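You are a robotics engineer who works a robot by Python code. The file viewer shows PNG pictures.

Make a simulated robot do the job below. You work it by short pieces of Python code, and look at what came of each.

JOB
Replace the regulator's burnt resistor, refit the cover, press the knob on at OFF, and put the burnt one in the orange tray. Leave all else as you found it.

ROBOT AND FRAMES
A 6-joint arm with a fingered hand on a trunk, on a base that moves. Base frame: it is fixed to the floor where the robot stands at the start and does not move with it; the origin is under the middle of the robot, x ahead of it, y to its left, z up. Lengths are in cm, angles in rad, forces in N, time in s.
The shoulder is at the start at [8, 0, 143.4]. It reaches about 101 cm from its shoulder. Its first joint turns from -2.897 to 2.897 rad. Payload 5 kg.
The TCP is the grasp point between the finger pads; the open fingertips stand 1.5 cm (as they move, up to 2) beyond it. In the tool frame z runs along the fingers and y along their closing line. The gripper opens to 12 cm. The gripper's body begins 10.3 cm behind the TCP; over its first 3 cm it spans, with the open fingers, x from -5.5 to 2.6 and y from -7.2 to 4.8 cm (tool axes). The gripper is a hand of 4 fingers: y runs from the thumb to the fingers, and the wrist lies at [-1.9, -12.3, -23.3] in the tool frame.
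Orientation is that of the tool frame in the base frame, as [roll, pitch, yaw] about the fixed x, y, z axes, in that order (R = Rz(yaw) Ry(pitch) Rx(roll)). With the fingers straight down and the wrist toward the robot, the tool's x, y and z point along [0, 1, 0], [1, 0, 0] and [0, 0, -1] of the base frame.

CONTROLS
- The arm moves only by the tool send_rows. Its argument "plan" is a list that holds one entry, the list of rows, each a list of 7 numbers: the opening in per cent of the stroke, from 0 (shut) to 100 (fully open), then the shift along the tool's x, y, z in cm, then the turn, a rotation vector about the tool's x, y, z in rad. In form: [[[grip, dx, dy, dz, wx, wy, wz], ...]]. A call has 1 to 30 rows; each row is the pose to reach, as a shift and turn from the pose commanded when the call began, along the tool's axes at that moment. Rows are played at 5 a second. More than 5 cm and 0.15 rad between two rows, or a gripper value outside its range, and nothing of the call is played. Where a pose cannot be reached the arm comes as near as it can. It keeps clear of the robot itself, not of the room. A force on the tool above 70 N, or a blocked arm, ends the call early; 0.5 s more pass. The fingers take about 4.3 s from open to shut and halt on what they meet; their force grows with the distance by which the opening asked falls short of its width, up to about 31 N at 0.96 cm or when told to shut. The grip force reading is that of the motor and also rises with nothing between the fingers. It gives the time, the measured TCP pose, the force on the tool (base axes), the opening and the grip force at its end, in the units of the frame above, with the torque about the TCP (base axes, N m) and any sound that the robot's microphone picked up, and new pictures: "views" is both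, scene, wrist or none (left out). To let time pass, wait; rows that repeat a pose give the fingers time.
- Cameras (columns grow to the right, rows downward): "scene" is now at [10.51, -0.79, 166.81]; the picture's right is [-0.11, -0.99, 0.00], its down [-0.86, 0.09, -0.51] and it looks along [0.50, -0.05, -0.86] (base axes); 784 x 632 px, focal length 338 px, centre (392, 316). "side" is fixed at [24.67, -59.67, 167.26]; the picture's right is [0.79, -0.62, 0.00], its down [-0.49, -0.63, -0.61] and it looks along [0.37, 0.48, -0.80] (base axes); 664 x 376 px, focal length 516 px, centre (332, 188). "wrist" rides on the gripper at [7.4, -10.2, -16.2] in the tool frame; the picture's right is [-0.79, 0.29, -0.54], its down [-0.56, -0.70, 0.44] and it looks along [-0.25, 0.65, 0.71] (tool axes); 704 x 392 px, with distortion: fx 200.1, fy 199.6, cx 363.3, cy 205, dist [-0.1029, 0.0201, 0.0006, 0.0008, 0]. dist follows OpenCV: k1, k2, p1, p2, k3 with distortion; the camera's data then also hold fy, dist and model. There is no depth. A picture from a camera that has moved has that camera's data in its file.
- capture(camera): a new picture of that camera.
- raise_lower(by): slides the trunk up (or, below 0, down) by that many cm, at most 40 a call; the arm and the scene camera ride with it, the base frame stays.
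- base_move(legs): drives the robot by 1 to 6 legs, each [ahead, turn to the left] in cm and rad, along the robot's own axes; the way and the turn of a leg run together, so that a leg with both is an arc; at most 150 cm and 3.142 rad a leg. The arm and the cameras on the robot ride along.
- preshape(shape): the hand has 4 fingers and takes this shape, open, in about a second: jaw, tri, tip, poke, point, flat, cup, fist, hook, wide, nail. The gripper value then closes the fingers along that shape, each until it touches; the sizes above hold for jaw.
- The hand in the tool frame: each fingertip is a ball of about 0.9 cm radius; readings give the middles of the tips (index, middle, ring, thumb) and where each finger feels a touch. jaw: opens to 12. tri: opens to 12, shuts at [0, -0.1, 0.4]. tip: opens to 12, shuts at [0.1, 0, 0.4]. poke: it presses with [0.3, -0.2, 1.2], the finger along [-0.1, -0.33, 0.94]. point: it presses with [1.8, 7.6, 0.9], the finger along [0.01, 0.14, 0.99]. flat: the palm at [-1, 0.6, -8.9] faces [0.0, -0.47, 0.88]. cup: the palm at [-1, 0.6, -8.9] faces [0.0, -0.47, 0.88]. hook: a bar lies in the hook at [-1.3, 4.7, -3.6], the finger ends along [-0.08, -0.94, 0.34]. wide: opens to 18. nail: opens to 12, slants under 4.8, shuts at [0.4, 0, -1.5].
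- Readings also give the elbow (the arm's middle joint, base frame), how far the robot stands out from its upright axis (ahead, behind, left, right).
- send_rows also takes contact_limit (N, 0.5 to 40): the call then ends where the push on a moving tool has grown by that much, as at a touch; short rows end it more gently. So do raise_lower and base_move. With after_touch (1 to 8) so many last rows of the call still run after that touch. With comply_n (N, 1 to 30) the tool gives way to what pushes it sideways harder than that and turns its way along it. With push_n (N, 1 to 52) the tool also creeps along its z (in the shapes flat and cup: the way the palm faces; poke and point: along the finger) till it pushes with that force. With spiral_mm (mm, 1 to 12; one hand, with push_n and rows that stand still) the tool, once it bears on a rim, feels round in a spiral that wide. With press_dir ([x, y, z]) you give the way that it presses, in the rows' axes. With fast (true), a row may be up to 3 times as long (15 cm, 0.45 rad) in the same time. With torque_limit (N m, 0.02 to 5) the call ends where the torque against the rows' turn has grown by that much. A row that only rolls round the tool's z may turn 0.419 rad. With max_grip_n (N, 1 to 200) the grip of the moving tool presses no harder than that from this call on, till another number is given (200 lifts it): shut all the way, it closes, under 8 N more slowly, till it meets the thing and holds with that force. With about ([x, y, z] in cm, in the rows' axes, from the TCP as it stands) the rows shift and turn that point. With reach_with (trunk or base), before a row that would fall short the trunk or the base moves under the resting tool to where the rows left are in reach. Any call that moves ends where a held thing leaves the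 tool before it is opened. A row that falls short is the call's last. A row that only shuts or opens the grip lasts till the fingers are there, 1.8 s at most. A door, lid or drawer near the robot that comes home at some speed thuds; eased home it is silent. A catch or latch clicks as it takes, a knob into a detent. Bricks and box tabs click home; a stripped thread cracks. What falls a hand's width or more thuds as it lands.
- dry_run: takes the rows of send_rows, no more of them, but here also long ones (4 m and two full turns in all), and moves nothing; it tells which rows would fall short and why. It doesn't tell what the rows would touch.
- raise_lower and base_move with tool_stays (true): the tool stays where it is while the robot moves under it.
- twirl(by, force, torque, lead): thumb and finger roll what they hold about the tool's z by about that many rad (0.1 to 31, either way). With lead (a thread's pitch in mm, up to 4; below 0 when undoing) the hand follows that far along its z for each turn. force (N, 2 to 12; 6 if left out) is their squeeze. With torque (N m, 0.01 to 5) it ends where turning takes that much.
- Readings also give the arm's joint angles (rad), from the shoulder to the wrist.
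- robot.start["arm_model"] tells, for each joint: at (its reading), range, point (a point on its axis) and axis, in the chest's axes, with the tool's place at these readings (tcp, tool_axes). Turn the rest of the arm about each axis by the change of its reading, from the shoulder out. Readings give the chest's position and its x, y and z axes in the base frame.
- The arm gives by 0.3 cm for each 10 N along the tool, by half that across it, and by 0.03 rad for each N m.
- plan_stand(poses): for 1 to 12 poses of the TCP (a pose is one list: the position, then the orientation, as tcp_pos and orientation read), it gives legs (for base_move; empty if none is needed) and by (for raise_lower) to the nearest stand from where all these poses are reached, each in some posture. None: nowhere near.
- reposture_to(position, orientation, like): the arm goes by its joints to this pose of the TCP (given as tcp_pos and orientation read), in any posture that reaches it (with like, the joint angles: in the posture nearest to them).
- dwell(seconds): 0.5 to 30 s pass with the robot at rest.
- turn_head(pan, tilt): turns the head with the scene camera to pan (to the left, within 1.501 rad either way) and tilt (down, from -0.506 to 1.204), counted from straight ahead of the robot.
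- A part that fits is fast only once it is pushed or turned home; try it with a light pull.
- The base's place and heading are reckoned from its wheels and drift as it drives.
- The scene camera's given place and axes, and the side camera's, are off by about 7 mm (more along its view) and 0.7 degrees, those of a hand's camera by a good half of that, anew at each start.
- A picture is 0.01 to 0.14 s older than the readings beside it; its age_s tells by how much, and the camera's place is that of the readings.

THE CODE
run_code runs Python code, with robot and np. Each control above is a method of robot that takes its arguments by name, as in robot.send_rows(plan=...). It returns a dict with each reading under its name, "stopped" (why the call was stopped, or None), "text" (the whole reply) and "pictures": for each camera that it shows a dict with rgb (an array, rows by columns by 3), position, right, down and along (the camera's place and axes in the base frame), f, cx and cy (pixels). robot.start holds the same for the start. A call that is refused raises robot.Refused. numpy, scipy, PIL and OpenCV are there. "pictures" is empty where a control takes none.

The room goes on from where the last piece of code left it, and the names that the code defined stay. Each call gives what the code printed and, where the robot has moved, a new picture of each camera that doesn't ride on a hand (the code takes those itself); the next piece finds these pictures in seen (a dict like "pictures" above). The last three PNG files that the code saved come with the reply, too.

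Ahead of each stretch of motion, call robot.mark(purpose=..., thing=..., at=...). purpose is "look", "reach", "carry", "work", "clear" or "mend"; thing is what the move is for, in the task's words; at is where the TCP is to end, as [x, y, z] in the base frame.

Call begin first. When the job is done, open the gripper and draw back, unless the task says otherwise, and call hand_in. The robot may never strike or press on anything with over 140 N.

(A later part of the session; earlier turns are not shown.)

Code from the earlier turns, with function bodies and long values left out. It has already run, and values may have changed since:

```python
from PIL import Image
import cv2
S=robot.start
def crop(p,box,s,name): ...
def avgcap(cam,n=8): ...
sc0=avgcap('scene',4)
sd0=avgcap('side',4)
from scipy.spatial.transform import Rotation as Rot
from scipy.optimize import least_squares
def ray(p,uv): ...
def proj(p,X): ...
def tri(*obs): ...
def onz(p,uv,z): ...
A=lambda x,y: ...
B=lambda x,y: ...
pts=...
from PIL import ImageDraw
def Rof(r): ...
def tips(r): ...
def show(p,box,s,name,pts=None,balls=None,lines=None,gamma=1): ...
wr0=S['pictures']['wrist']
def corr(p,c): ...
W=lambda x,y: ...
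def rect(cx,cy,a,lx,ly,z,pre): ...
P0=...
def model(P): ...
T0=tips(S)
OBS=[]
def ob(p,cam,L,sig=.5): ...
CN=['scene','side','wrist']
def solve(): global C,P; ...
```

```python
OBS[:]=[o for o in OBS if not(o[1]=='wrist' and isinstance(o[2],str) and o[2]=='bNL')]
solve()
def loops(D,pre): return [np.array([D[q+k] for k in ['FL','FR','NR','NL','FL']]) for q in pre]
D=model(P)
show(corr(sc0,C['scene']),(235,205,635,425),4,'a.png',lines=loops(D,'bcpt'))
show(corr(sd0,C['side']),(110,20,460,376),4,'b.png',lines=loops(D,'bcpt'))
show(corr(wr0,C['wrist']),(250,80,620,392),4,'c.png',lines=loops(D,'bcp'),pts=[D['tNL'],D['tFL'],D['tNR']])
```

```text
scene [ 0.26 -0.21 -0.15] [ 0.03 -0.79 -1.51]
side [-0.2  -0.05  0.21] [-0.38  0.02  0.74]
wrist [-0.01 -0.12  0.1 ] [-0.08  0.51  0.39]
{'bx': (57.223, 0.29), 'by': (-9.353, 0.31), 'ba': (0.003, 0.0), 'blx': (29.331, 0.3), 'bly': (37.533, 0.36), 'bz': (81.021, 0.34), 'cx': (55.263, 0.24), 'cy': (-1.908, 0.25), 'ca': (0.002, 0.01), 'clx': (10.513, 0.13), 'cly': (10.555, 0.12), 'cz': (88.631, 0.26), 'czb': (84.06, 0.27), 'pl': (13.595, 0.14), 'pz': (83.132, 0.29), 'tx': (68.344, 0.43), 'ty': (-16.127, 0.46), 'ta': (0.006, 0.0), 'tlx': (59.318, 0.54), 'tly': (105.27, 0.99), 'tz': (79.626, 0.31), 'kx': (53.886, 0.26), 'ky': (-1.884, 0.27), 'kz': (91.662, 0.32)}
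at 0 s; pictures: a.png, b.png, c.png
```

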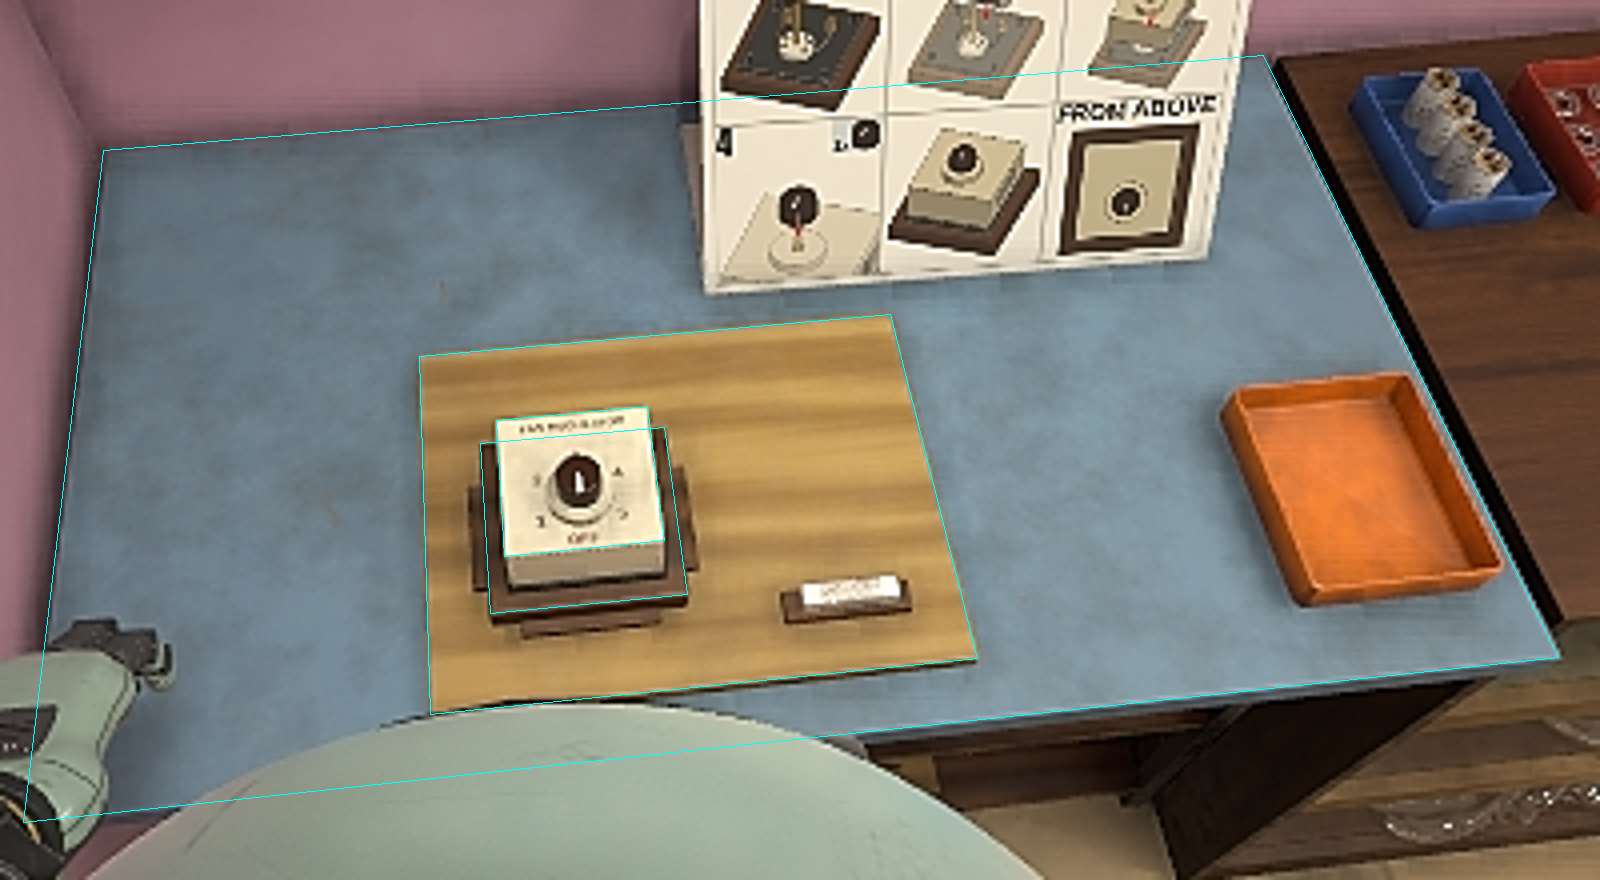

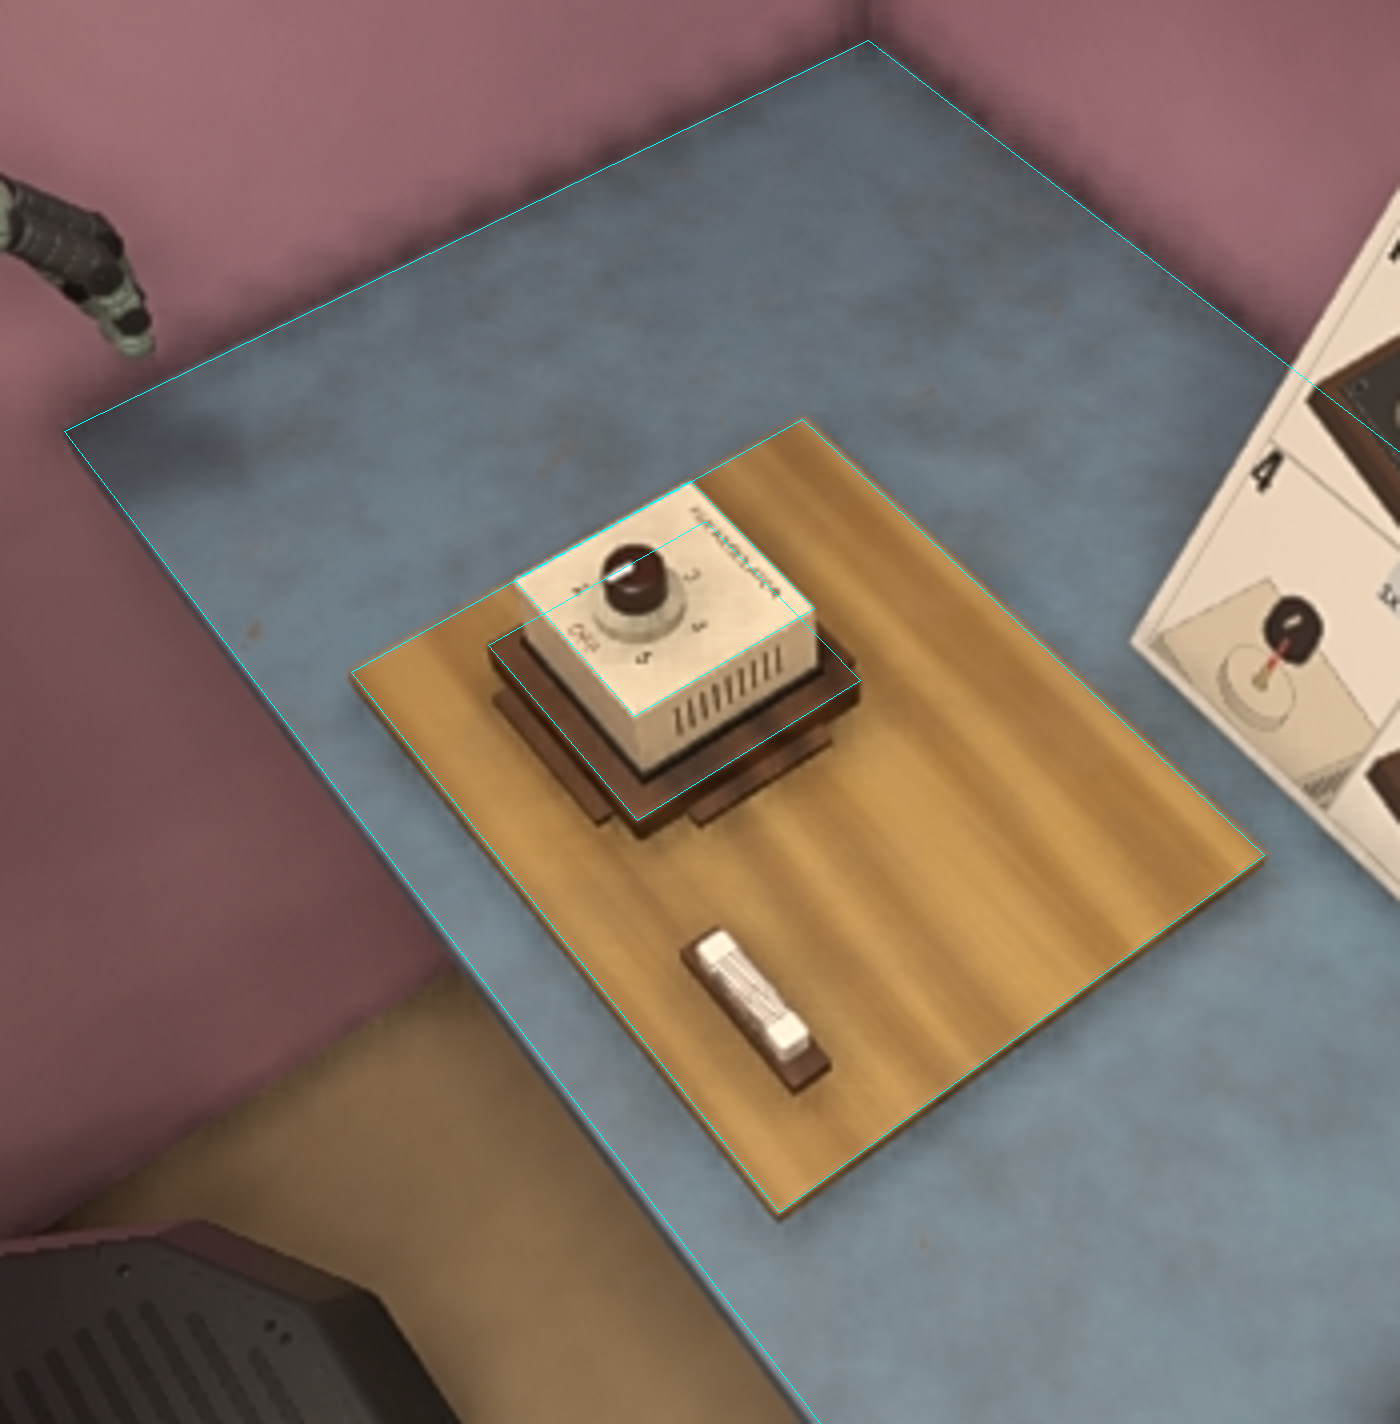

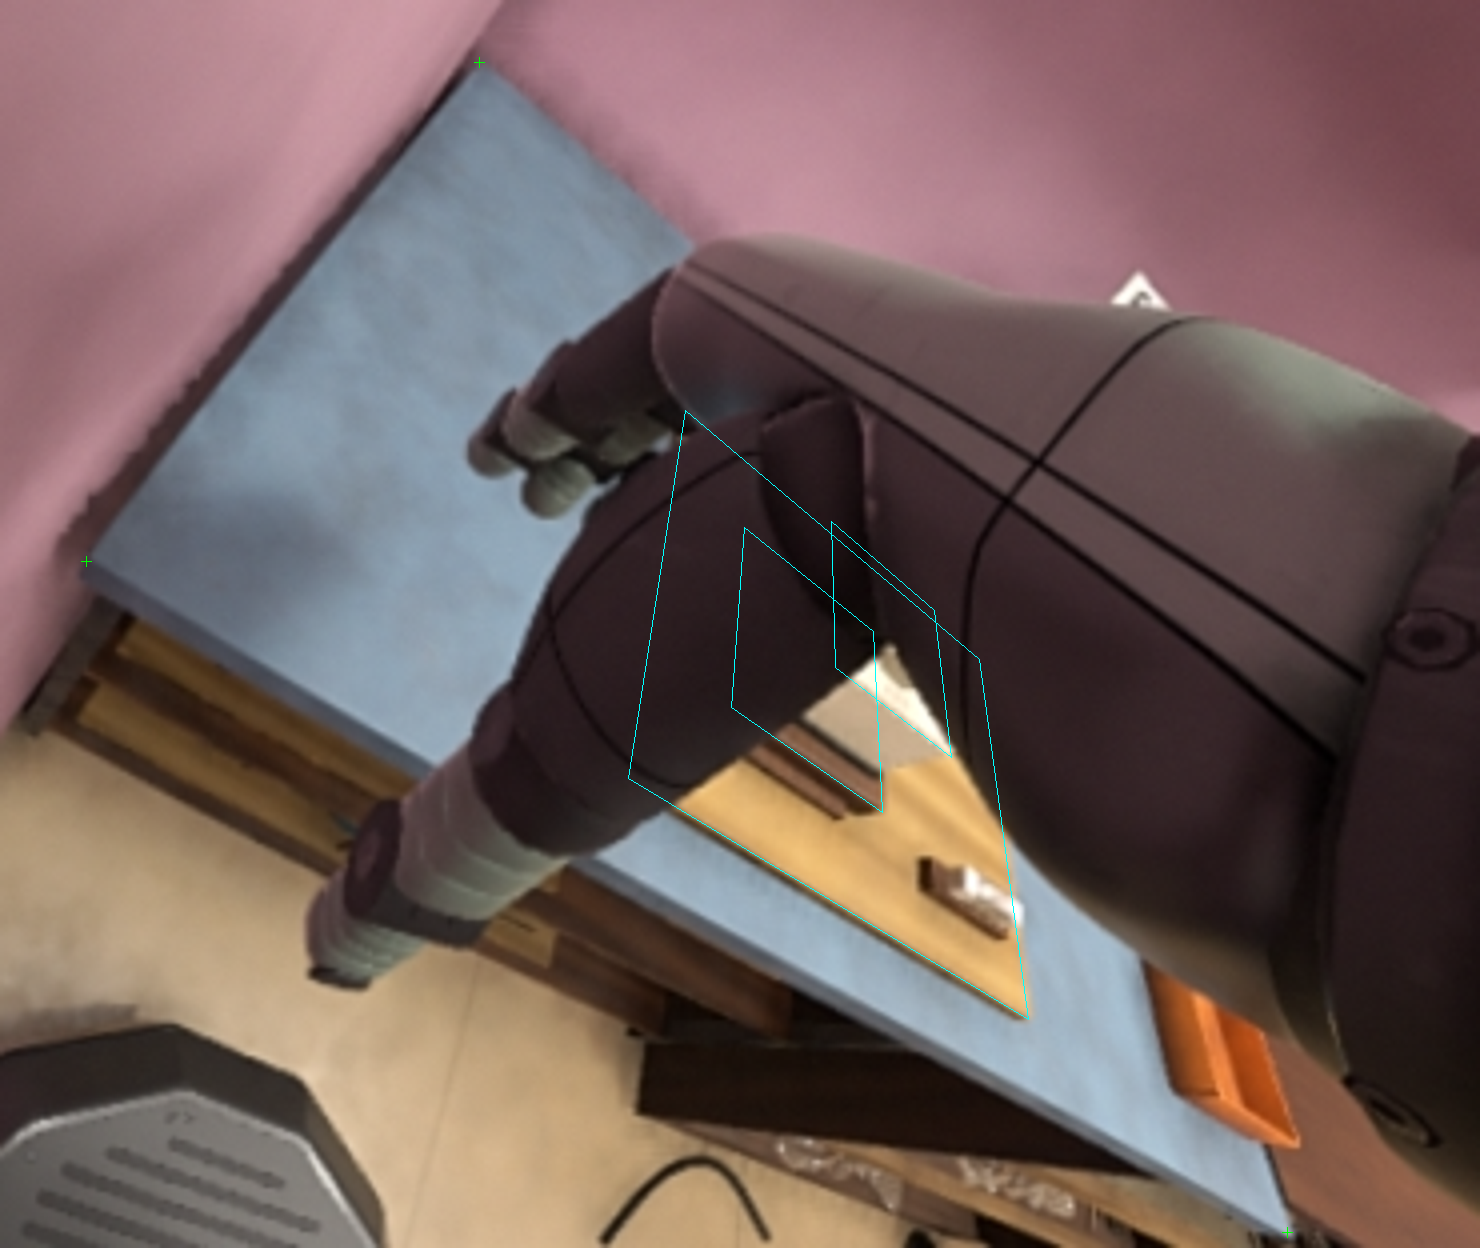

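```python
from scipy.spatial.transform import Slerp
RD=np.array([[0,1,0],[1,0,0],[0,0,-1.]]).T
def Rz(a): return Rot.from_rotvec([0,0,a]).as_matrix()
cmd={'p':np.array(S['tcp_pos']),'R':Rof(S),'g':100}
last=S
def row(g,p,R):
    return [float(g)]+[float(v) for v in cmd['R'].T@(np.array(p)-cmd['p'])]+[float(v) for v in Rot.from_matrix(cmd['R'].T@R).as_rotvec()]
scc=corr(sc0,C['scene']); sdc=corr(sd0,C['side'])
for uv in [(530+113/8,285+138/8),(530+457/8,285+105/8),(530+645/8,285+490/8),(530+272/8,285+538/8)]: print(onz(scc,uv,82.5))
print('card',tri((scc,(409,181)),(sdc,(467.5,54.5))),tri((scc,(411,278)),(sdc,(392.5,180))),tri((scc,(537,270)),(sdc,(551.5,331.5))))
for p,a in [((53.9,-1.9,91),0),((53.9,-1.9,91),1.57),((53.9,-1.9,91),-1.57),((60,-19,86),0),((47.5,-19.8,83),0),((51,-52,83),0),((51,-52,83),-.7),((55,18,84),0)]:
    print(p,a,robot.dry_run(plan=[[row(50,(50,5,100),RD),row(50,p,Rz(a)@RD)]])['text'])
```

```text
[ 61.33 -52.28  82.5 ]
[ 61.43 -65.82  82.5 ]
[ 45.09 -65.95  82.5 ]
[ 44.66 -52.28  82.5 ]
card (array([ 91.43, -13.9 , 105.73]), [0.06, 0.06]) (array([ 76.27, -13.68,  80.24]), [0.03, 0.03]) (array([ 75.34, -55.5 ,  80.26]), [0.09, 0.09])
(53.9, -1.9, 91) 0 every row is in reach
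fingertips at the last pose, as now bent (base frame): [[60.7, -1.0, 90.8], [60.8, -3.2, 90.7], [60.8, -5.4, 91.2], [47.0, -1.8, 91.0]]
(53.9, -1.9, 91) 1.57 every row is in reach
fingertips at the last pose, as now bent (base frame): [[53.1, 5.0, 90.8], [55.3, 5.1, 90.7], [57.5, 5.1, 91.2], [53.9, -8.7, 91.0]]
(53.9, -1.9, 91) -1.57 would fall short: row 2 (row 2: joint 5 at its end (1 is at the shoulder); short by 0.2 cm and 0.052 rad; the last pose is in reach with the trunk moved by 5.0 cm; with reach_with the robot looks for a place from which the rows are in reach)
fingertips at the last pose, as now bent (base frame): [[54.7, -8.6, 90.8], [52.5, -8.7, 90.7], [50.3, -8.7, 91.2], [53.9, 5.1, 91.0]]
(60, -19, 86) 0 every row is in reach
fingertips at the last pose, as now bent (base frame): [[66.8, -18.1, 85.8], [66.9, -20.3, 85.7], [66.9, -22.5, 86.2], [53.1, -18.9, 86.0]]
(47.5, -19.8, 83) 0 every row is in reach
fingertips at the last pose, as now bent (base frame): [[54.3, -18.9, 82.7], [54.4, -21.1, 82.6], [54.4, -23.3, 83.1], [40.6, -19.7, 82.9]]
(51, -52, 83) 0 every row is in reach
fingertips at the last pose, as now bent (base frame): [[57.9, -51.1, 82.7], [58.0, -53.3, 82.6], [58.0, -55.5, 83.1], [44.2, -51.9, 82.9]]
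(51, -52, 83) -0.7 every row is in reach
fingertips at the last pose, as now bent (base frame): [[56.8, -55.6, 82.7], [55.4, -57.4, 82.6], [54.0, -59.1, 83.1], [45.8, -47.4, 82.9]]
(55, 18, 84) 0 every row is in reach
fingertips at the last pose, as now bent (base frame): [[61.8, 18.9, 83.8], [61.9, 16.7, 83.7], [61.9, 14.5, 84.2], [48.1, 18.1, 84.0]]
at 0 s; pictures: scene, side
```

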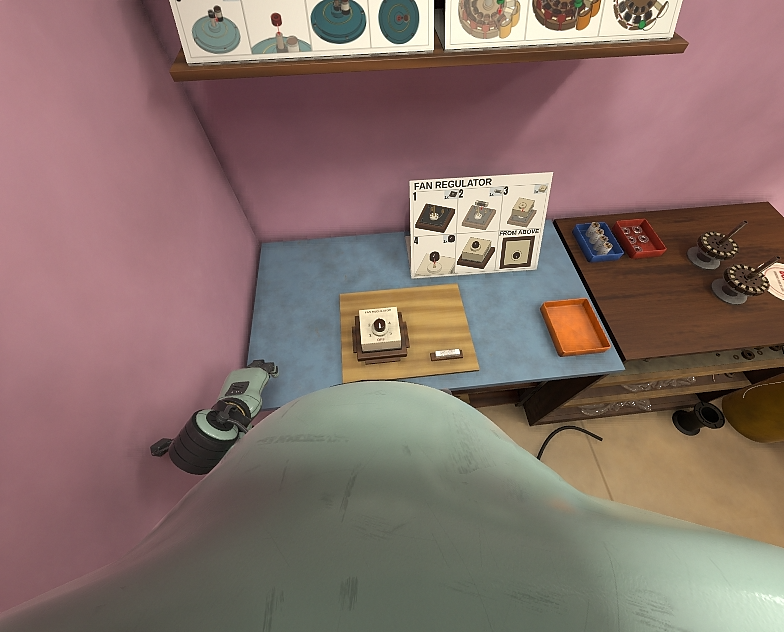

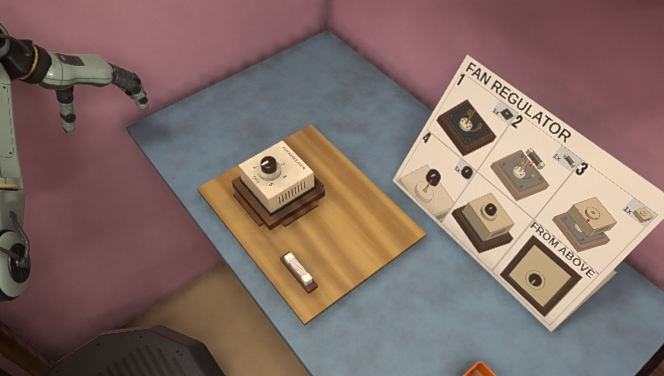

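```python
LOG=[]
def brief(r):
    print('t',r['time'],'stop',r['stopped'],'tcp',r['tcp_pos'],'ori',r['orientation'],'F',r['ft_force'],'T',r['wrist_torque'],'w',r['gripper_width'],'ff',r['finger_force'])
    for l in r['text'].split('\n'):
        if l.split(':')[0] not in ('time','tcp_pos','orientation','ft_force','wrist_torque','gripper_width','finger_force','shape','elbow','robot x, y, heading','stands out','chest position','chest axes','head pan, tilt','trunk travel left (down, up)'): print('   ',l)
def send(poses,quiet=False,**kw):
    global last
    r=robot.send_rows(plan=[[row(*q) for q in poses]],**kw); last=r; LOG.append(r)
    g,p,R=poses[-1]
    if r['stopped'] or 'push_n' in kw or 'comply_n' in kw: cmd.update(p=np.array(r['tcp_pos']),R=Rof(r),g=g)
    else: cmd.update(p=np.array(p,float),R=R,g=g)
    if not quiet: brief(r)
    return r
def path(wps,R=None,g=None,step=3.0,rad=3.,nmin=2,gfrac=1.):
    pts=[cmd['p']]+[np.array(w,float) for w in wps]; dense=[pts[0]]
    for a,b,c in zip(pts,pts[1:],pts[2:]):
        la,lc=np.linalg.norm(a-b),np.linalg.norm(c-b)
        s=b+(a-b)/la*min(rad,la/2); e=b+(c-b)/lc*min(rad,lc/2)
        dense+=[(1-t)**2*s+2*t*(1-t)*b+t*t*e for t in np.linspace(0,1,12)]
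    dense=np.array(dense+[pts[-1]]); L=np.r_[0,np.cumsum(np.linalg.norm(np.diff(dense,axis=0),axis=1)+1e-9)]
    R=cmd['R'] if R is None else R; g=cmd['g'] if g is None else g
    rv=Rot.from_matrix(cmd['R'].T@R).as_rotvec()
    n=int(min(30,max(nmin,np.ceil(L[-1]/step*1.3),np.ceil(np.linalg.norm(rv)/.13*1.3))))
    t=np.arange(1,n+1)/n; u=.4*t+.6*(3*t*t-2*t**3)
    return [(cmd['g']+(g-cmd['g'])*min(1,ti/gfrac),np.array([np.interp(ui*L[-1],L,dense[:,k]) for k in range(3)]),cmd['R']@Rot.from_rotvec(rv*ui).as_matrix()) for ti,ui in zip(t,u)]
def go(wps,R=None,g=None,step=3.,rad=3.,nmin=2,hold=0,gfrac=1.,**kw):
    ps=path(wps,R,g,step,rad,nmin,gfrac); return send(ps+[ps[-1]]*hold,**kw)
def cap(c): return robot.capture(camera=c)['pictures'][c]
def caps(): return {c:cap(c) for c in CN}
robot.mark(purpose='reach',thing='knob',at=[53.9,-1.9,91.2])
r=robot.preshape(shape='tri'); brief(r)
r=go([(48,8,99),(53.9,-1.9,95.2)],R=RD,g=45,step=4,rad=8)
V1=caps(); r1=r
D=model(P)
show(corr(V1['wrist'],C['wrist']),(250,110,530,350),5,'a.png',lines=loops(D,'cp'),balls=tips(r),pts=[D['k']])
show(corr(V1['side'],C['side']),(170,60,370,260),6,'b.png',balls=tips(r),pts=[D['k']])
show(corr(V1['scene'],C['scene']),(320,250,490,400),7,'c.png',balls=tips(r),pts=[D['k']])
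```

```text
t 0.9 stop None tcp [34.35, 26.91, 94.8] ori [-3.14, 0.001, 1.57] F [0.0, -0.1, 0.7] T [0.0, 0.0, -0.02] w 11.83 ff 0.1
    fingertips: [[1.19, 6.76, 0.43], [-1.1, 6.9, 0.57], [-3.31, -0.88, -6.33], [0.06, -7.05, 0.17]]
    joint angles: [-1.059, -0.136, 0.0, 2.297, -0.565, -1.773, 0.833]
t 3.8 stop None tcp [53.8, -1.81, 95.3] ori [-3.139, 0.0, 1.57] F [0.1, -0.6, 0.7] T [0.03, -0.01, -0.02] w 5.14 ff 0.0
    fingertips: [[1.13, 3.28, 0.44], [-1.15, 3.28, 0.4], [-3.33, -0.8, -6.8], [0.11, -3.28, 0.3]]
    joint angles: [0.112, -0.007, 0.0, 2.178, 0.068, -1.529, -0.093]
    joints allow a turn about the tool's z of: [1.222, -1.222]
at 4 s; pictures: scene, side, a.png, b.png, c.png
```

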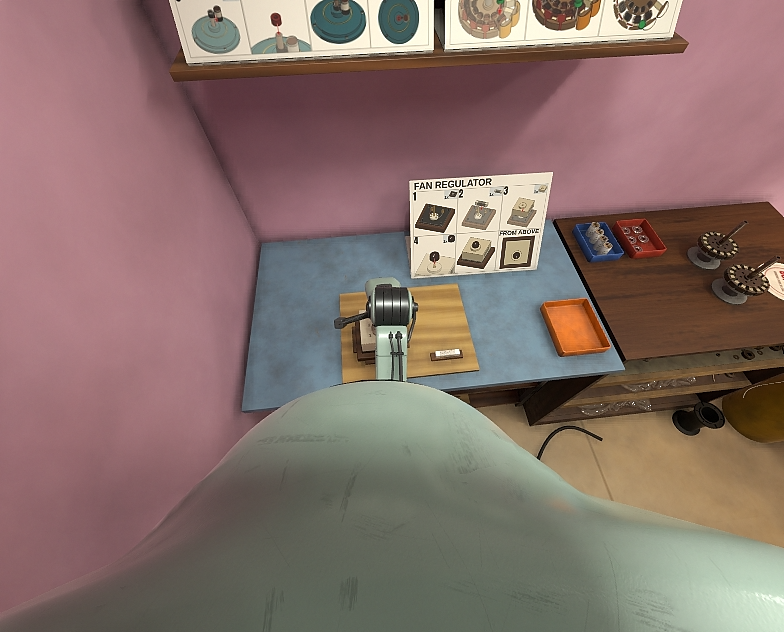

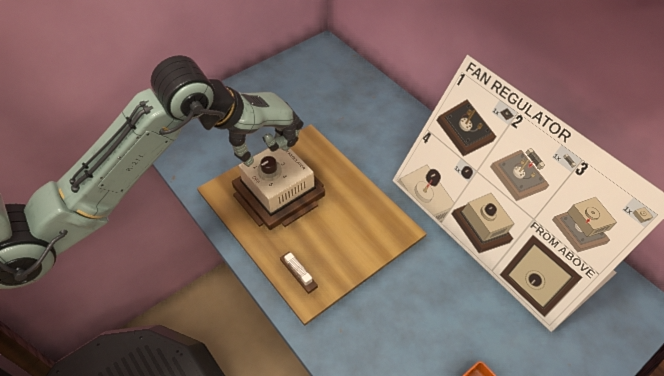

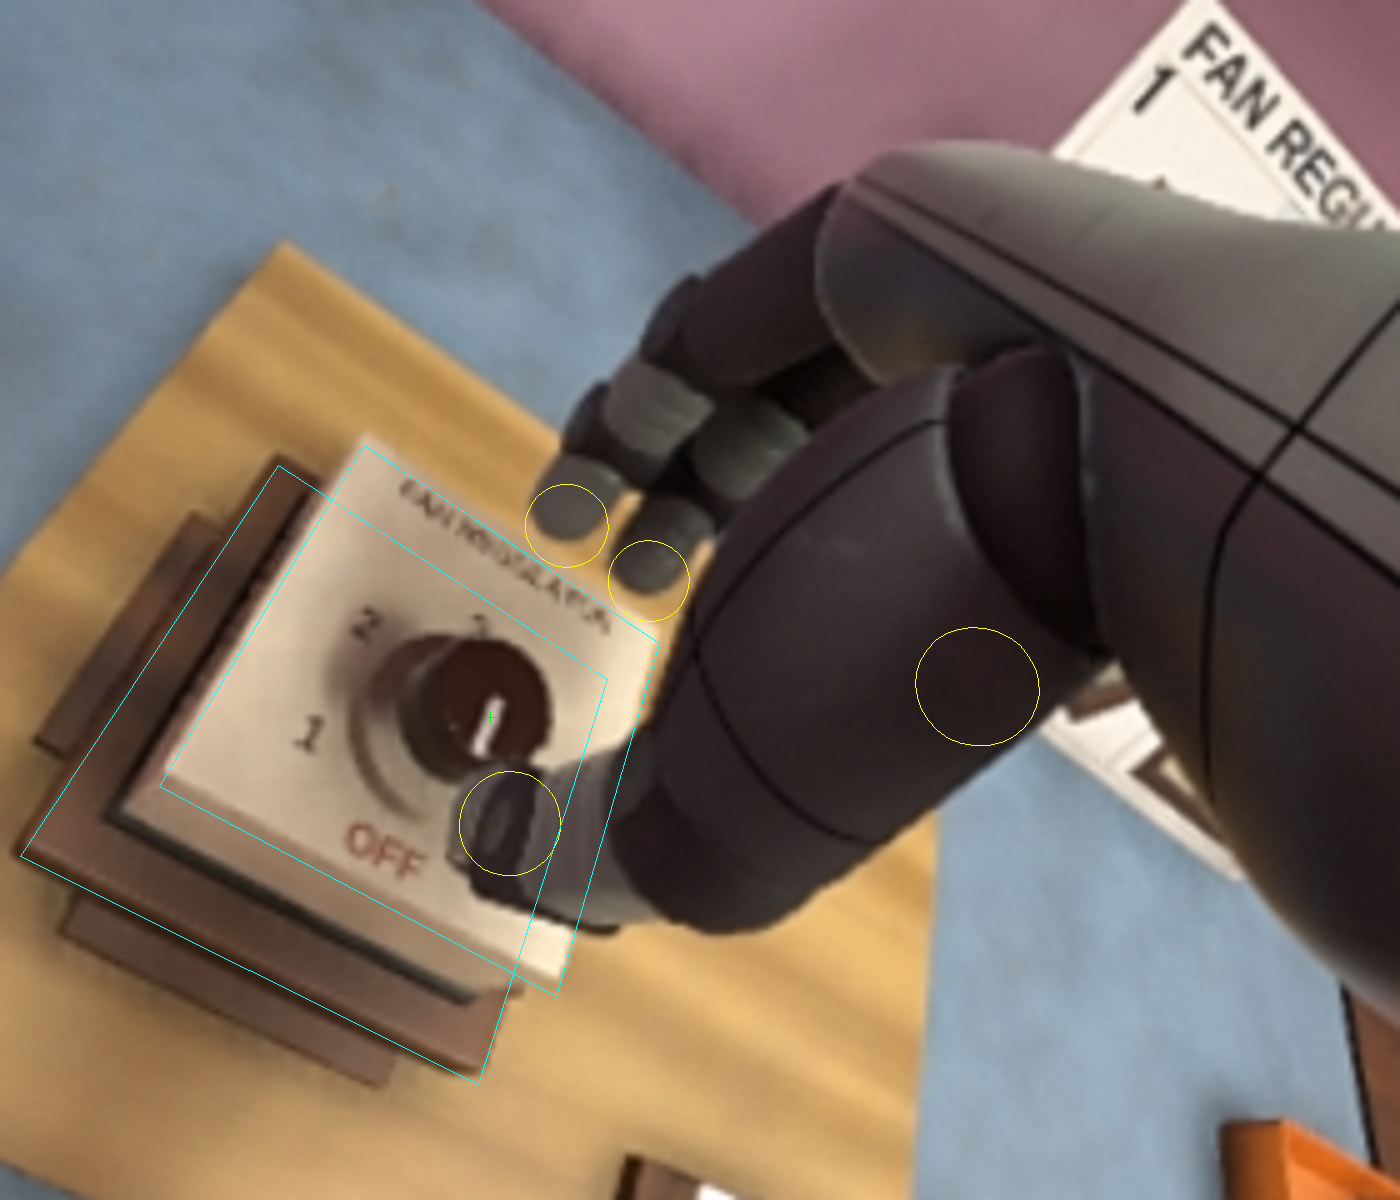

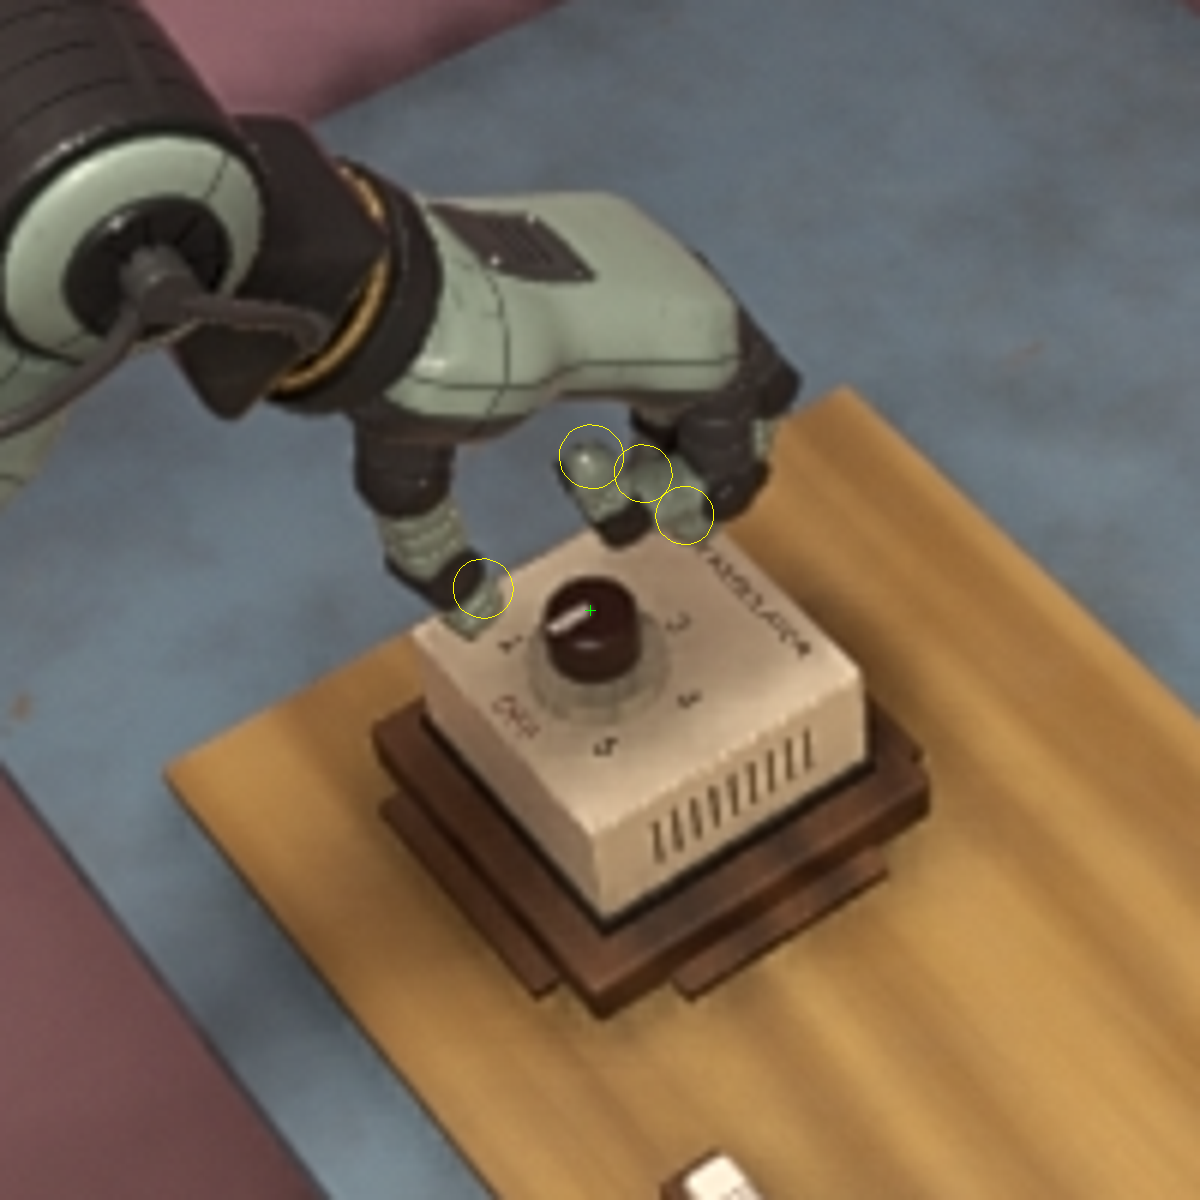

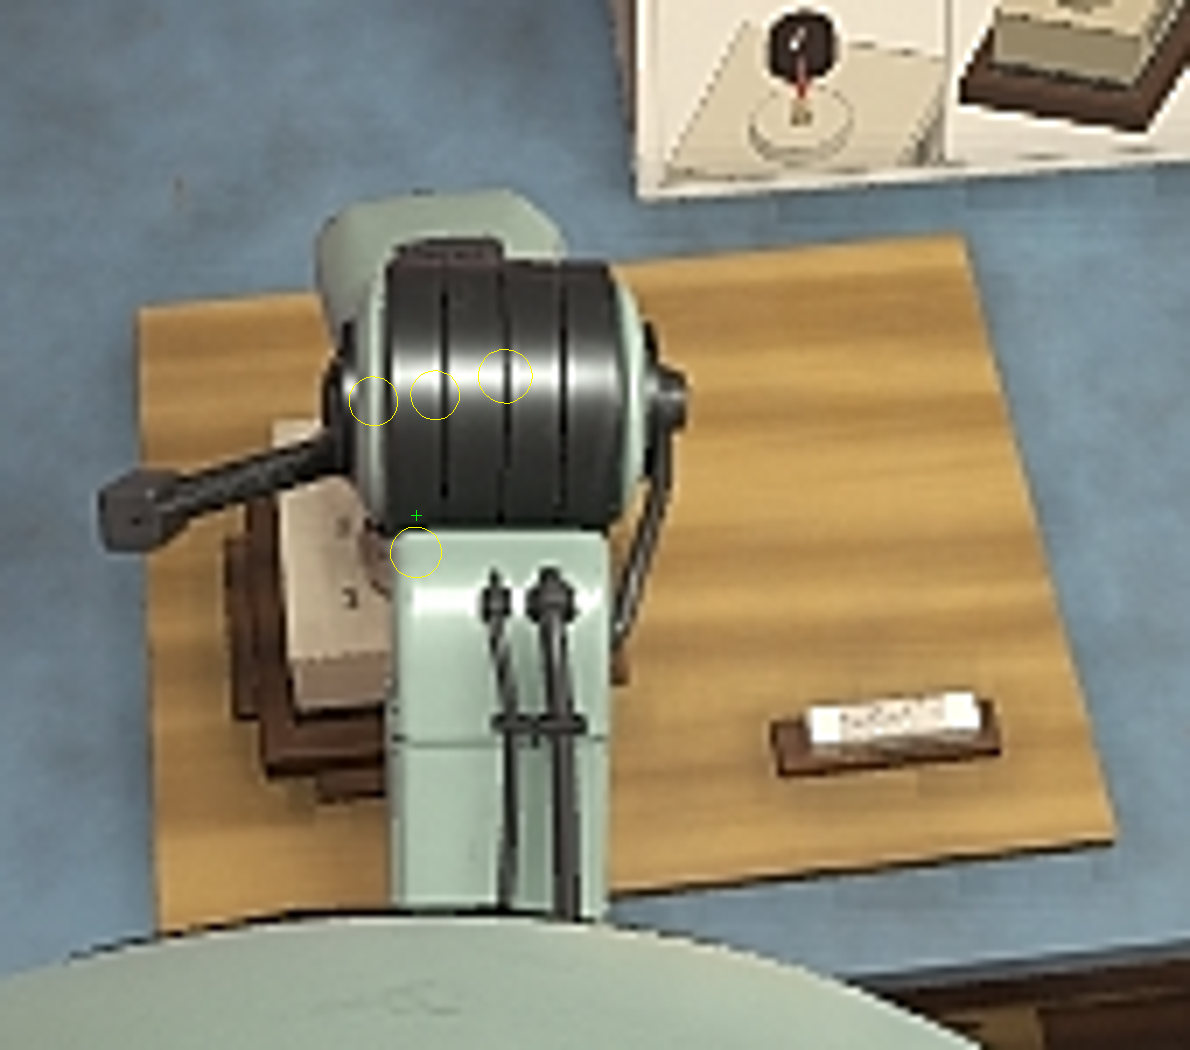

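```python
V1b=caps()
print(V1['wrist']['position'],V1b['wrist']['position'],V1b['scene']['position'])
show(V1b['wrist'],(240,140,440,340),7,'a.png',gamma=.75)
show(V1b['wrist'],(0,0,704,392),2,'b.png',gamma=.8)
```

```text
[ 43.84   5.67 111.43] [ 43.84   5.67 111.43] [ 10.51  -0.81 166.81]
at 4 s; pictures: a.png, b.png
```

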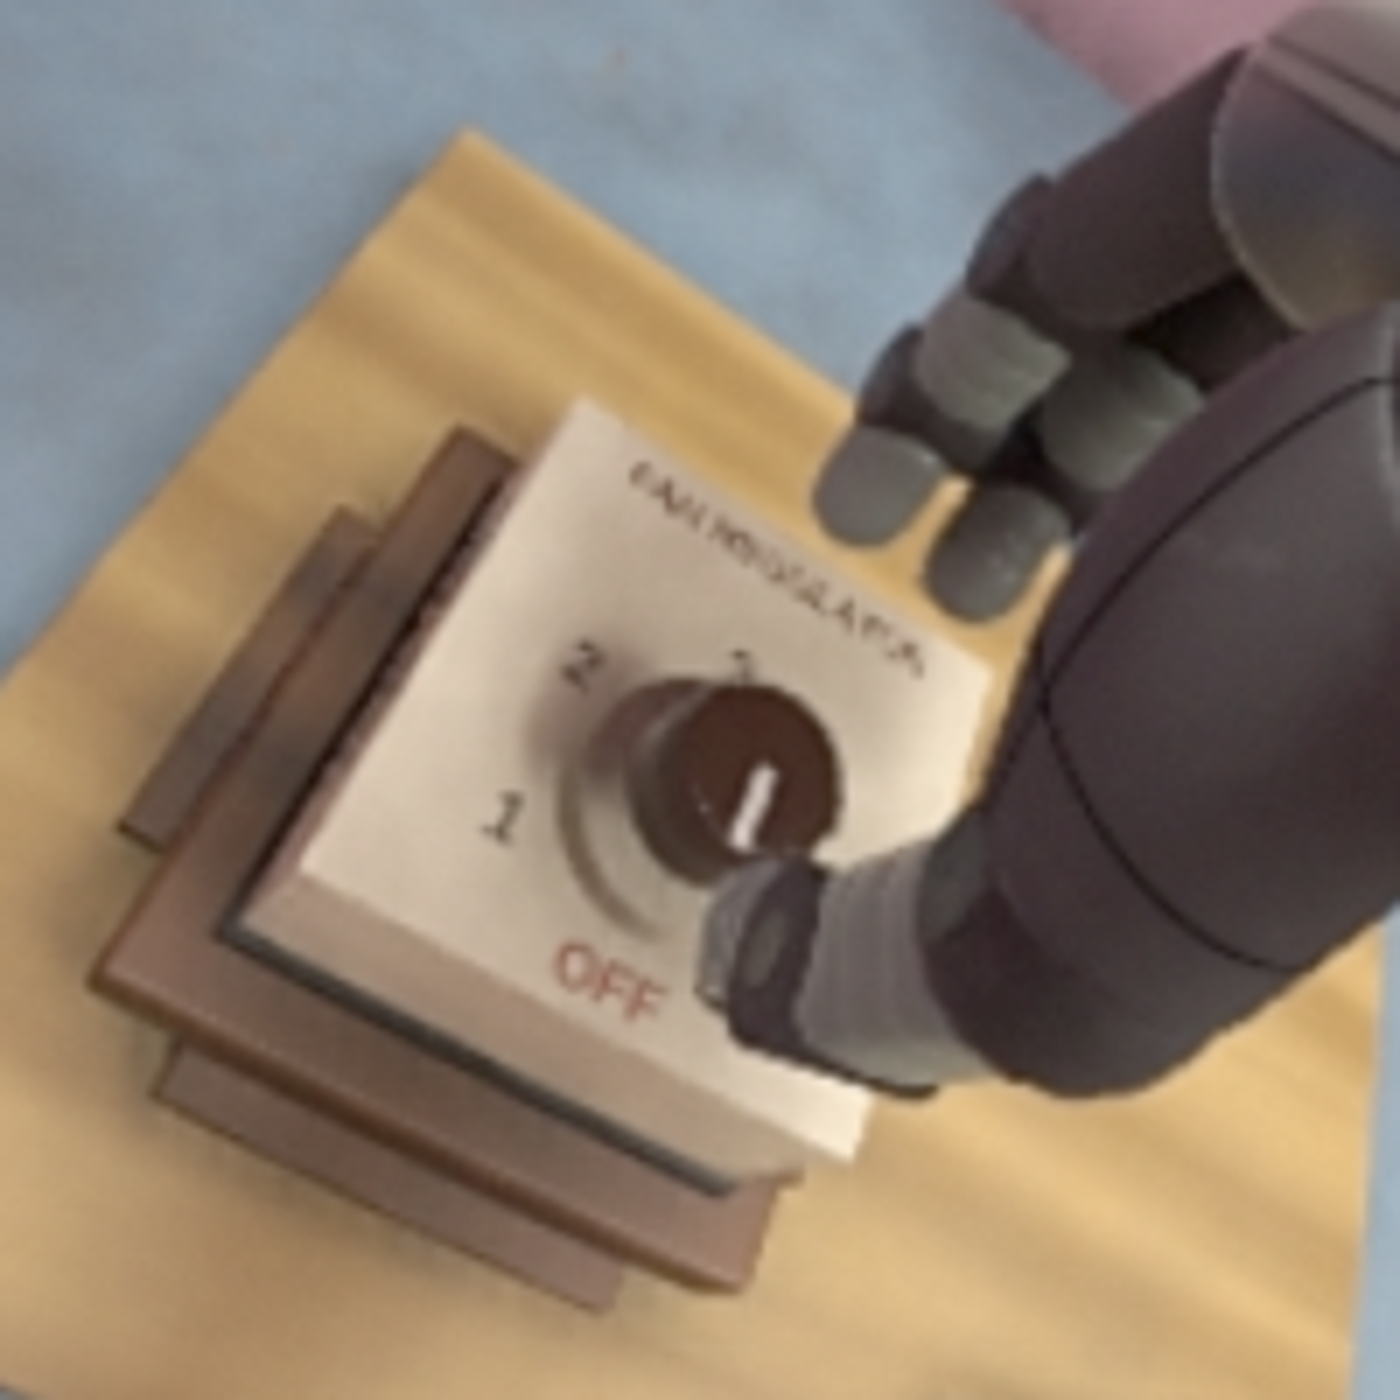

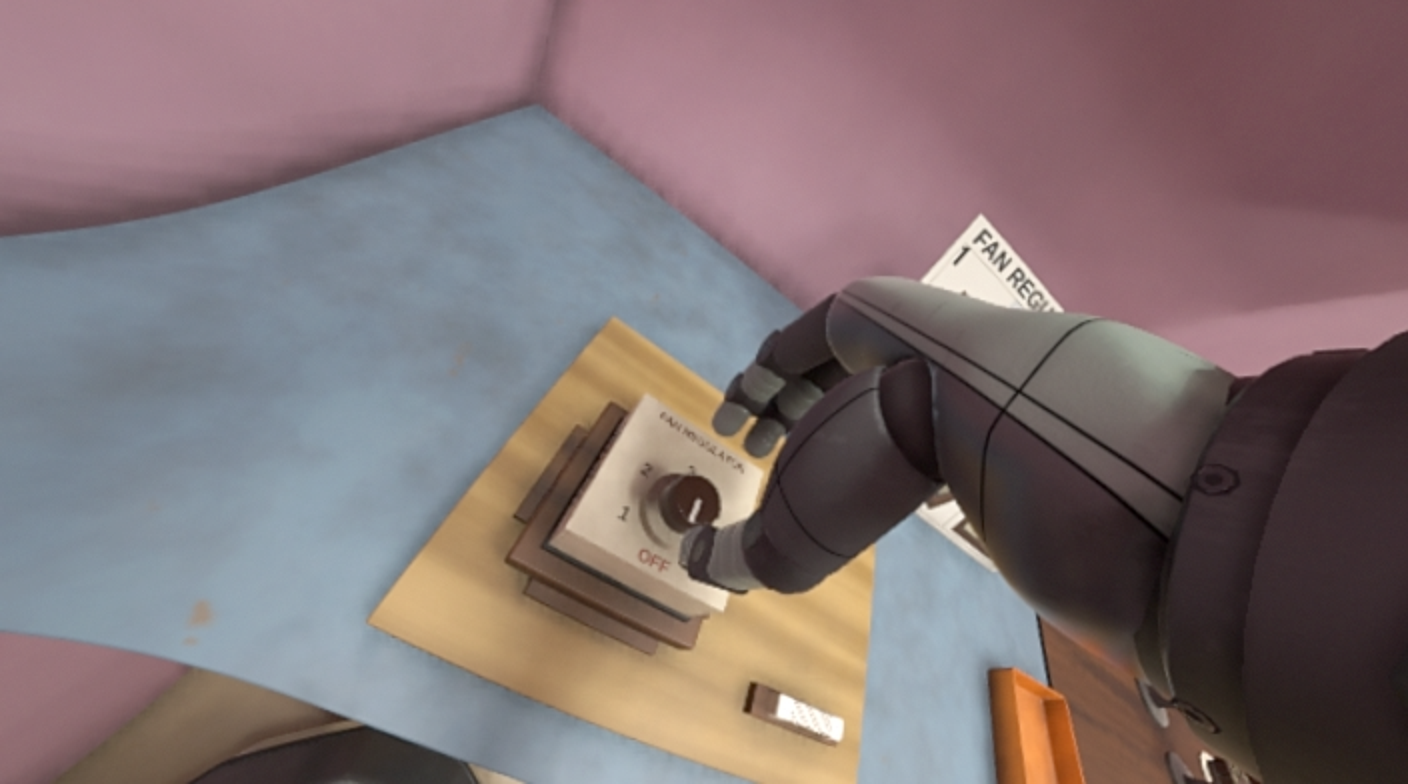

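```python
W1=lambda x,y:(240+x/7,140+y/7)
w1=V1b['wrist']
OBS[:]=[(p,c,k,uv,(s if isinstance(k,str) else s*2)) for p,c,k,uv,s in OBS]
ob(w1,'wrist',[('bFL',W1(467,125)),('cFL',W1(581,394)),('cFR',W1(993,672)),('cNR',W1(852,1163)),('cNL',W1(300,867)),('dNL',W1(240,924)),('pNL',W1(100,972)),('pFL',W1(463,425)),('pNR',W1(746,1283)),('k',W1(764,771))],.4)
ob(w1,'wrist',[('tFL',(538/2,104/2)),('bNL',(369/2,622/2))],.7)
P0.update(q1x=91.4,q1y=-13.9,q1z=105.7)
_m=model
def model(P):
    D=_m(P)
    for k in P:
        if k[0]=='q' and k[-1]=='x': n=k[:-1]; D[n]=np.array([P[n+'x'],P[n+'y'],P[n+'z']])
    return D
ob(w1,'wrist',[('q1',(981/2,213/2))],.7); ob(sc0,'scene',[('q1',(409,181))],.8); ob(sd0,'side',[('q1',(385+329/4,45+38/4))],.6)
ob(V1b['scene'],'scene',[('tNL',(242,410.5))],1.)
solve(); D=model(P)
def circ(c,r,z): return np.array([[c[0]+r*np.cos(t),c[1]+r*np.sin(t),z] for t in np.linspace(0,2*np.pi,50)])
k=D['k']
LL=loops(D,'c')+[circ(k,1.4,k[2]),circ(k,1.4,k[2]-1.9),circ(k,2.2,P['cz']),circ(k,2.2,P['cz']+.9)]
show(corr(w1,C['wrist']),(270,185,400,315),9,'a.png',lines=LL,gamma=.7)
show(corr(sd0,C['side']),(230,130,320,220),12,'b.png',lines=LL,gamma=.7)
show(corr(sc0,C['scene']),(350,300,410,360),16,'c.png',lines=LL,gamma=.7)
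```

```text
scene [ 0.4  -0.31 -0.45] [ 0.1  -0.92 -2.09]
side [-0.27 -0.   -0.19] [-0.09 -0.35  0.09]
wrist [ 0.17 -0.2  -0.13] [-0.09  0.61  0.42]
{'bx': (57.707, 0.21), 'by': (-9.35, 0.19), 'ba': (0.01, 0.0), 'blx': (29.688, 0.2), 'bly': (37.823, 0.24), 'bz': (80.938, 0.32), 'cx': (55.682, 0.19), 'cy': (-1.831, 0.16), 'ca': (0.011, 0.0), 'clx': (10.61, 0.08), 'cly': (10.622, 0.08), 'cz': (88.544, 0.28), 'czb': (83.954, 0.3), 'pl': (13.729, 0.1), 'pz': (83.045, 0.3), 'tx': (68.96, 0.32), 'ty': (-16.284, 0.32), 'ta': (0.012, 0.0), 'tlx': (59.837, 0.31), 'tly': (105.985, 0.57), 'tz': (79.536, 0.3), 'kx': (54.266, 0.19), 'ky': (-1.827, 0.16), 'kz': (91.683, 0.28), 'q1x': (91.854, 0.38), 'q1y': (-13.806, 0.26), 'q1z': (106.274, 0.28)}
side bFR [-0.03 -0.89]
wrist pNR [-0.19  0.91]
at 4 s; pictures: a.png, b.png, c.png
```

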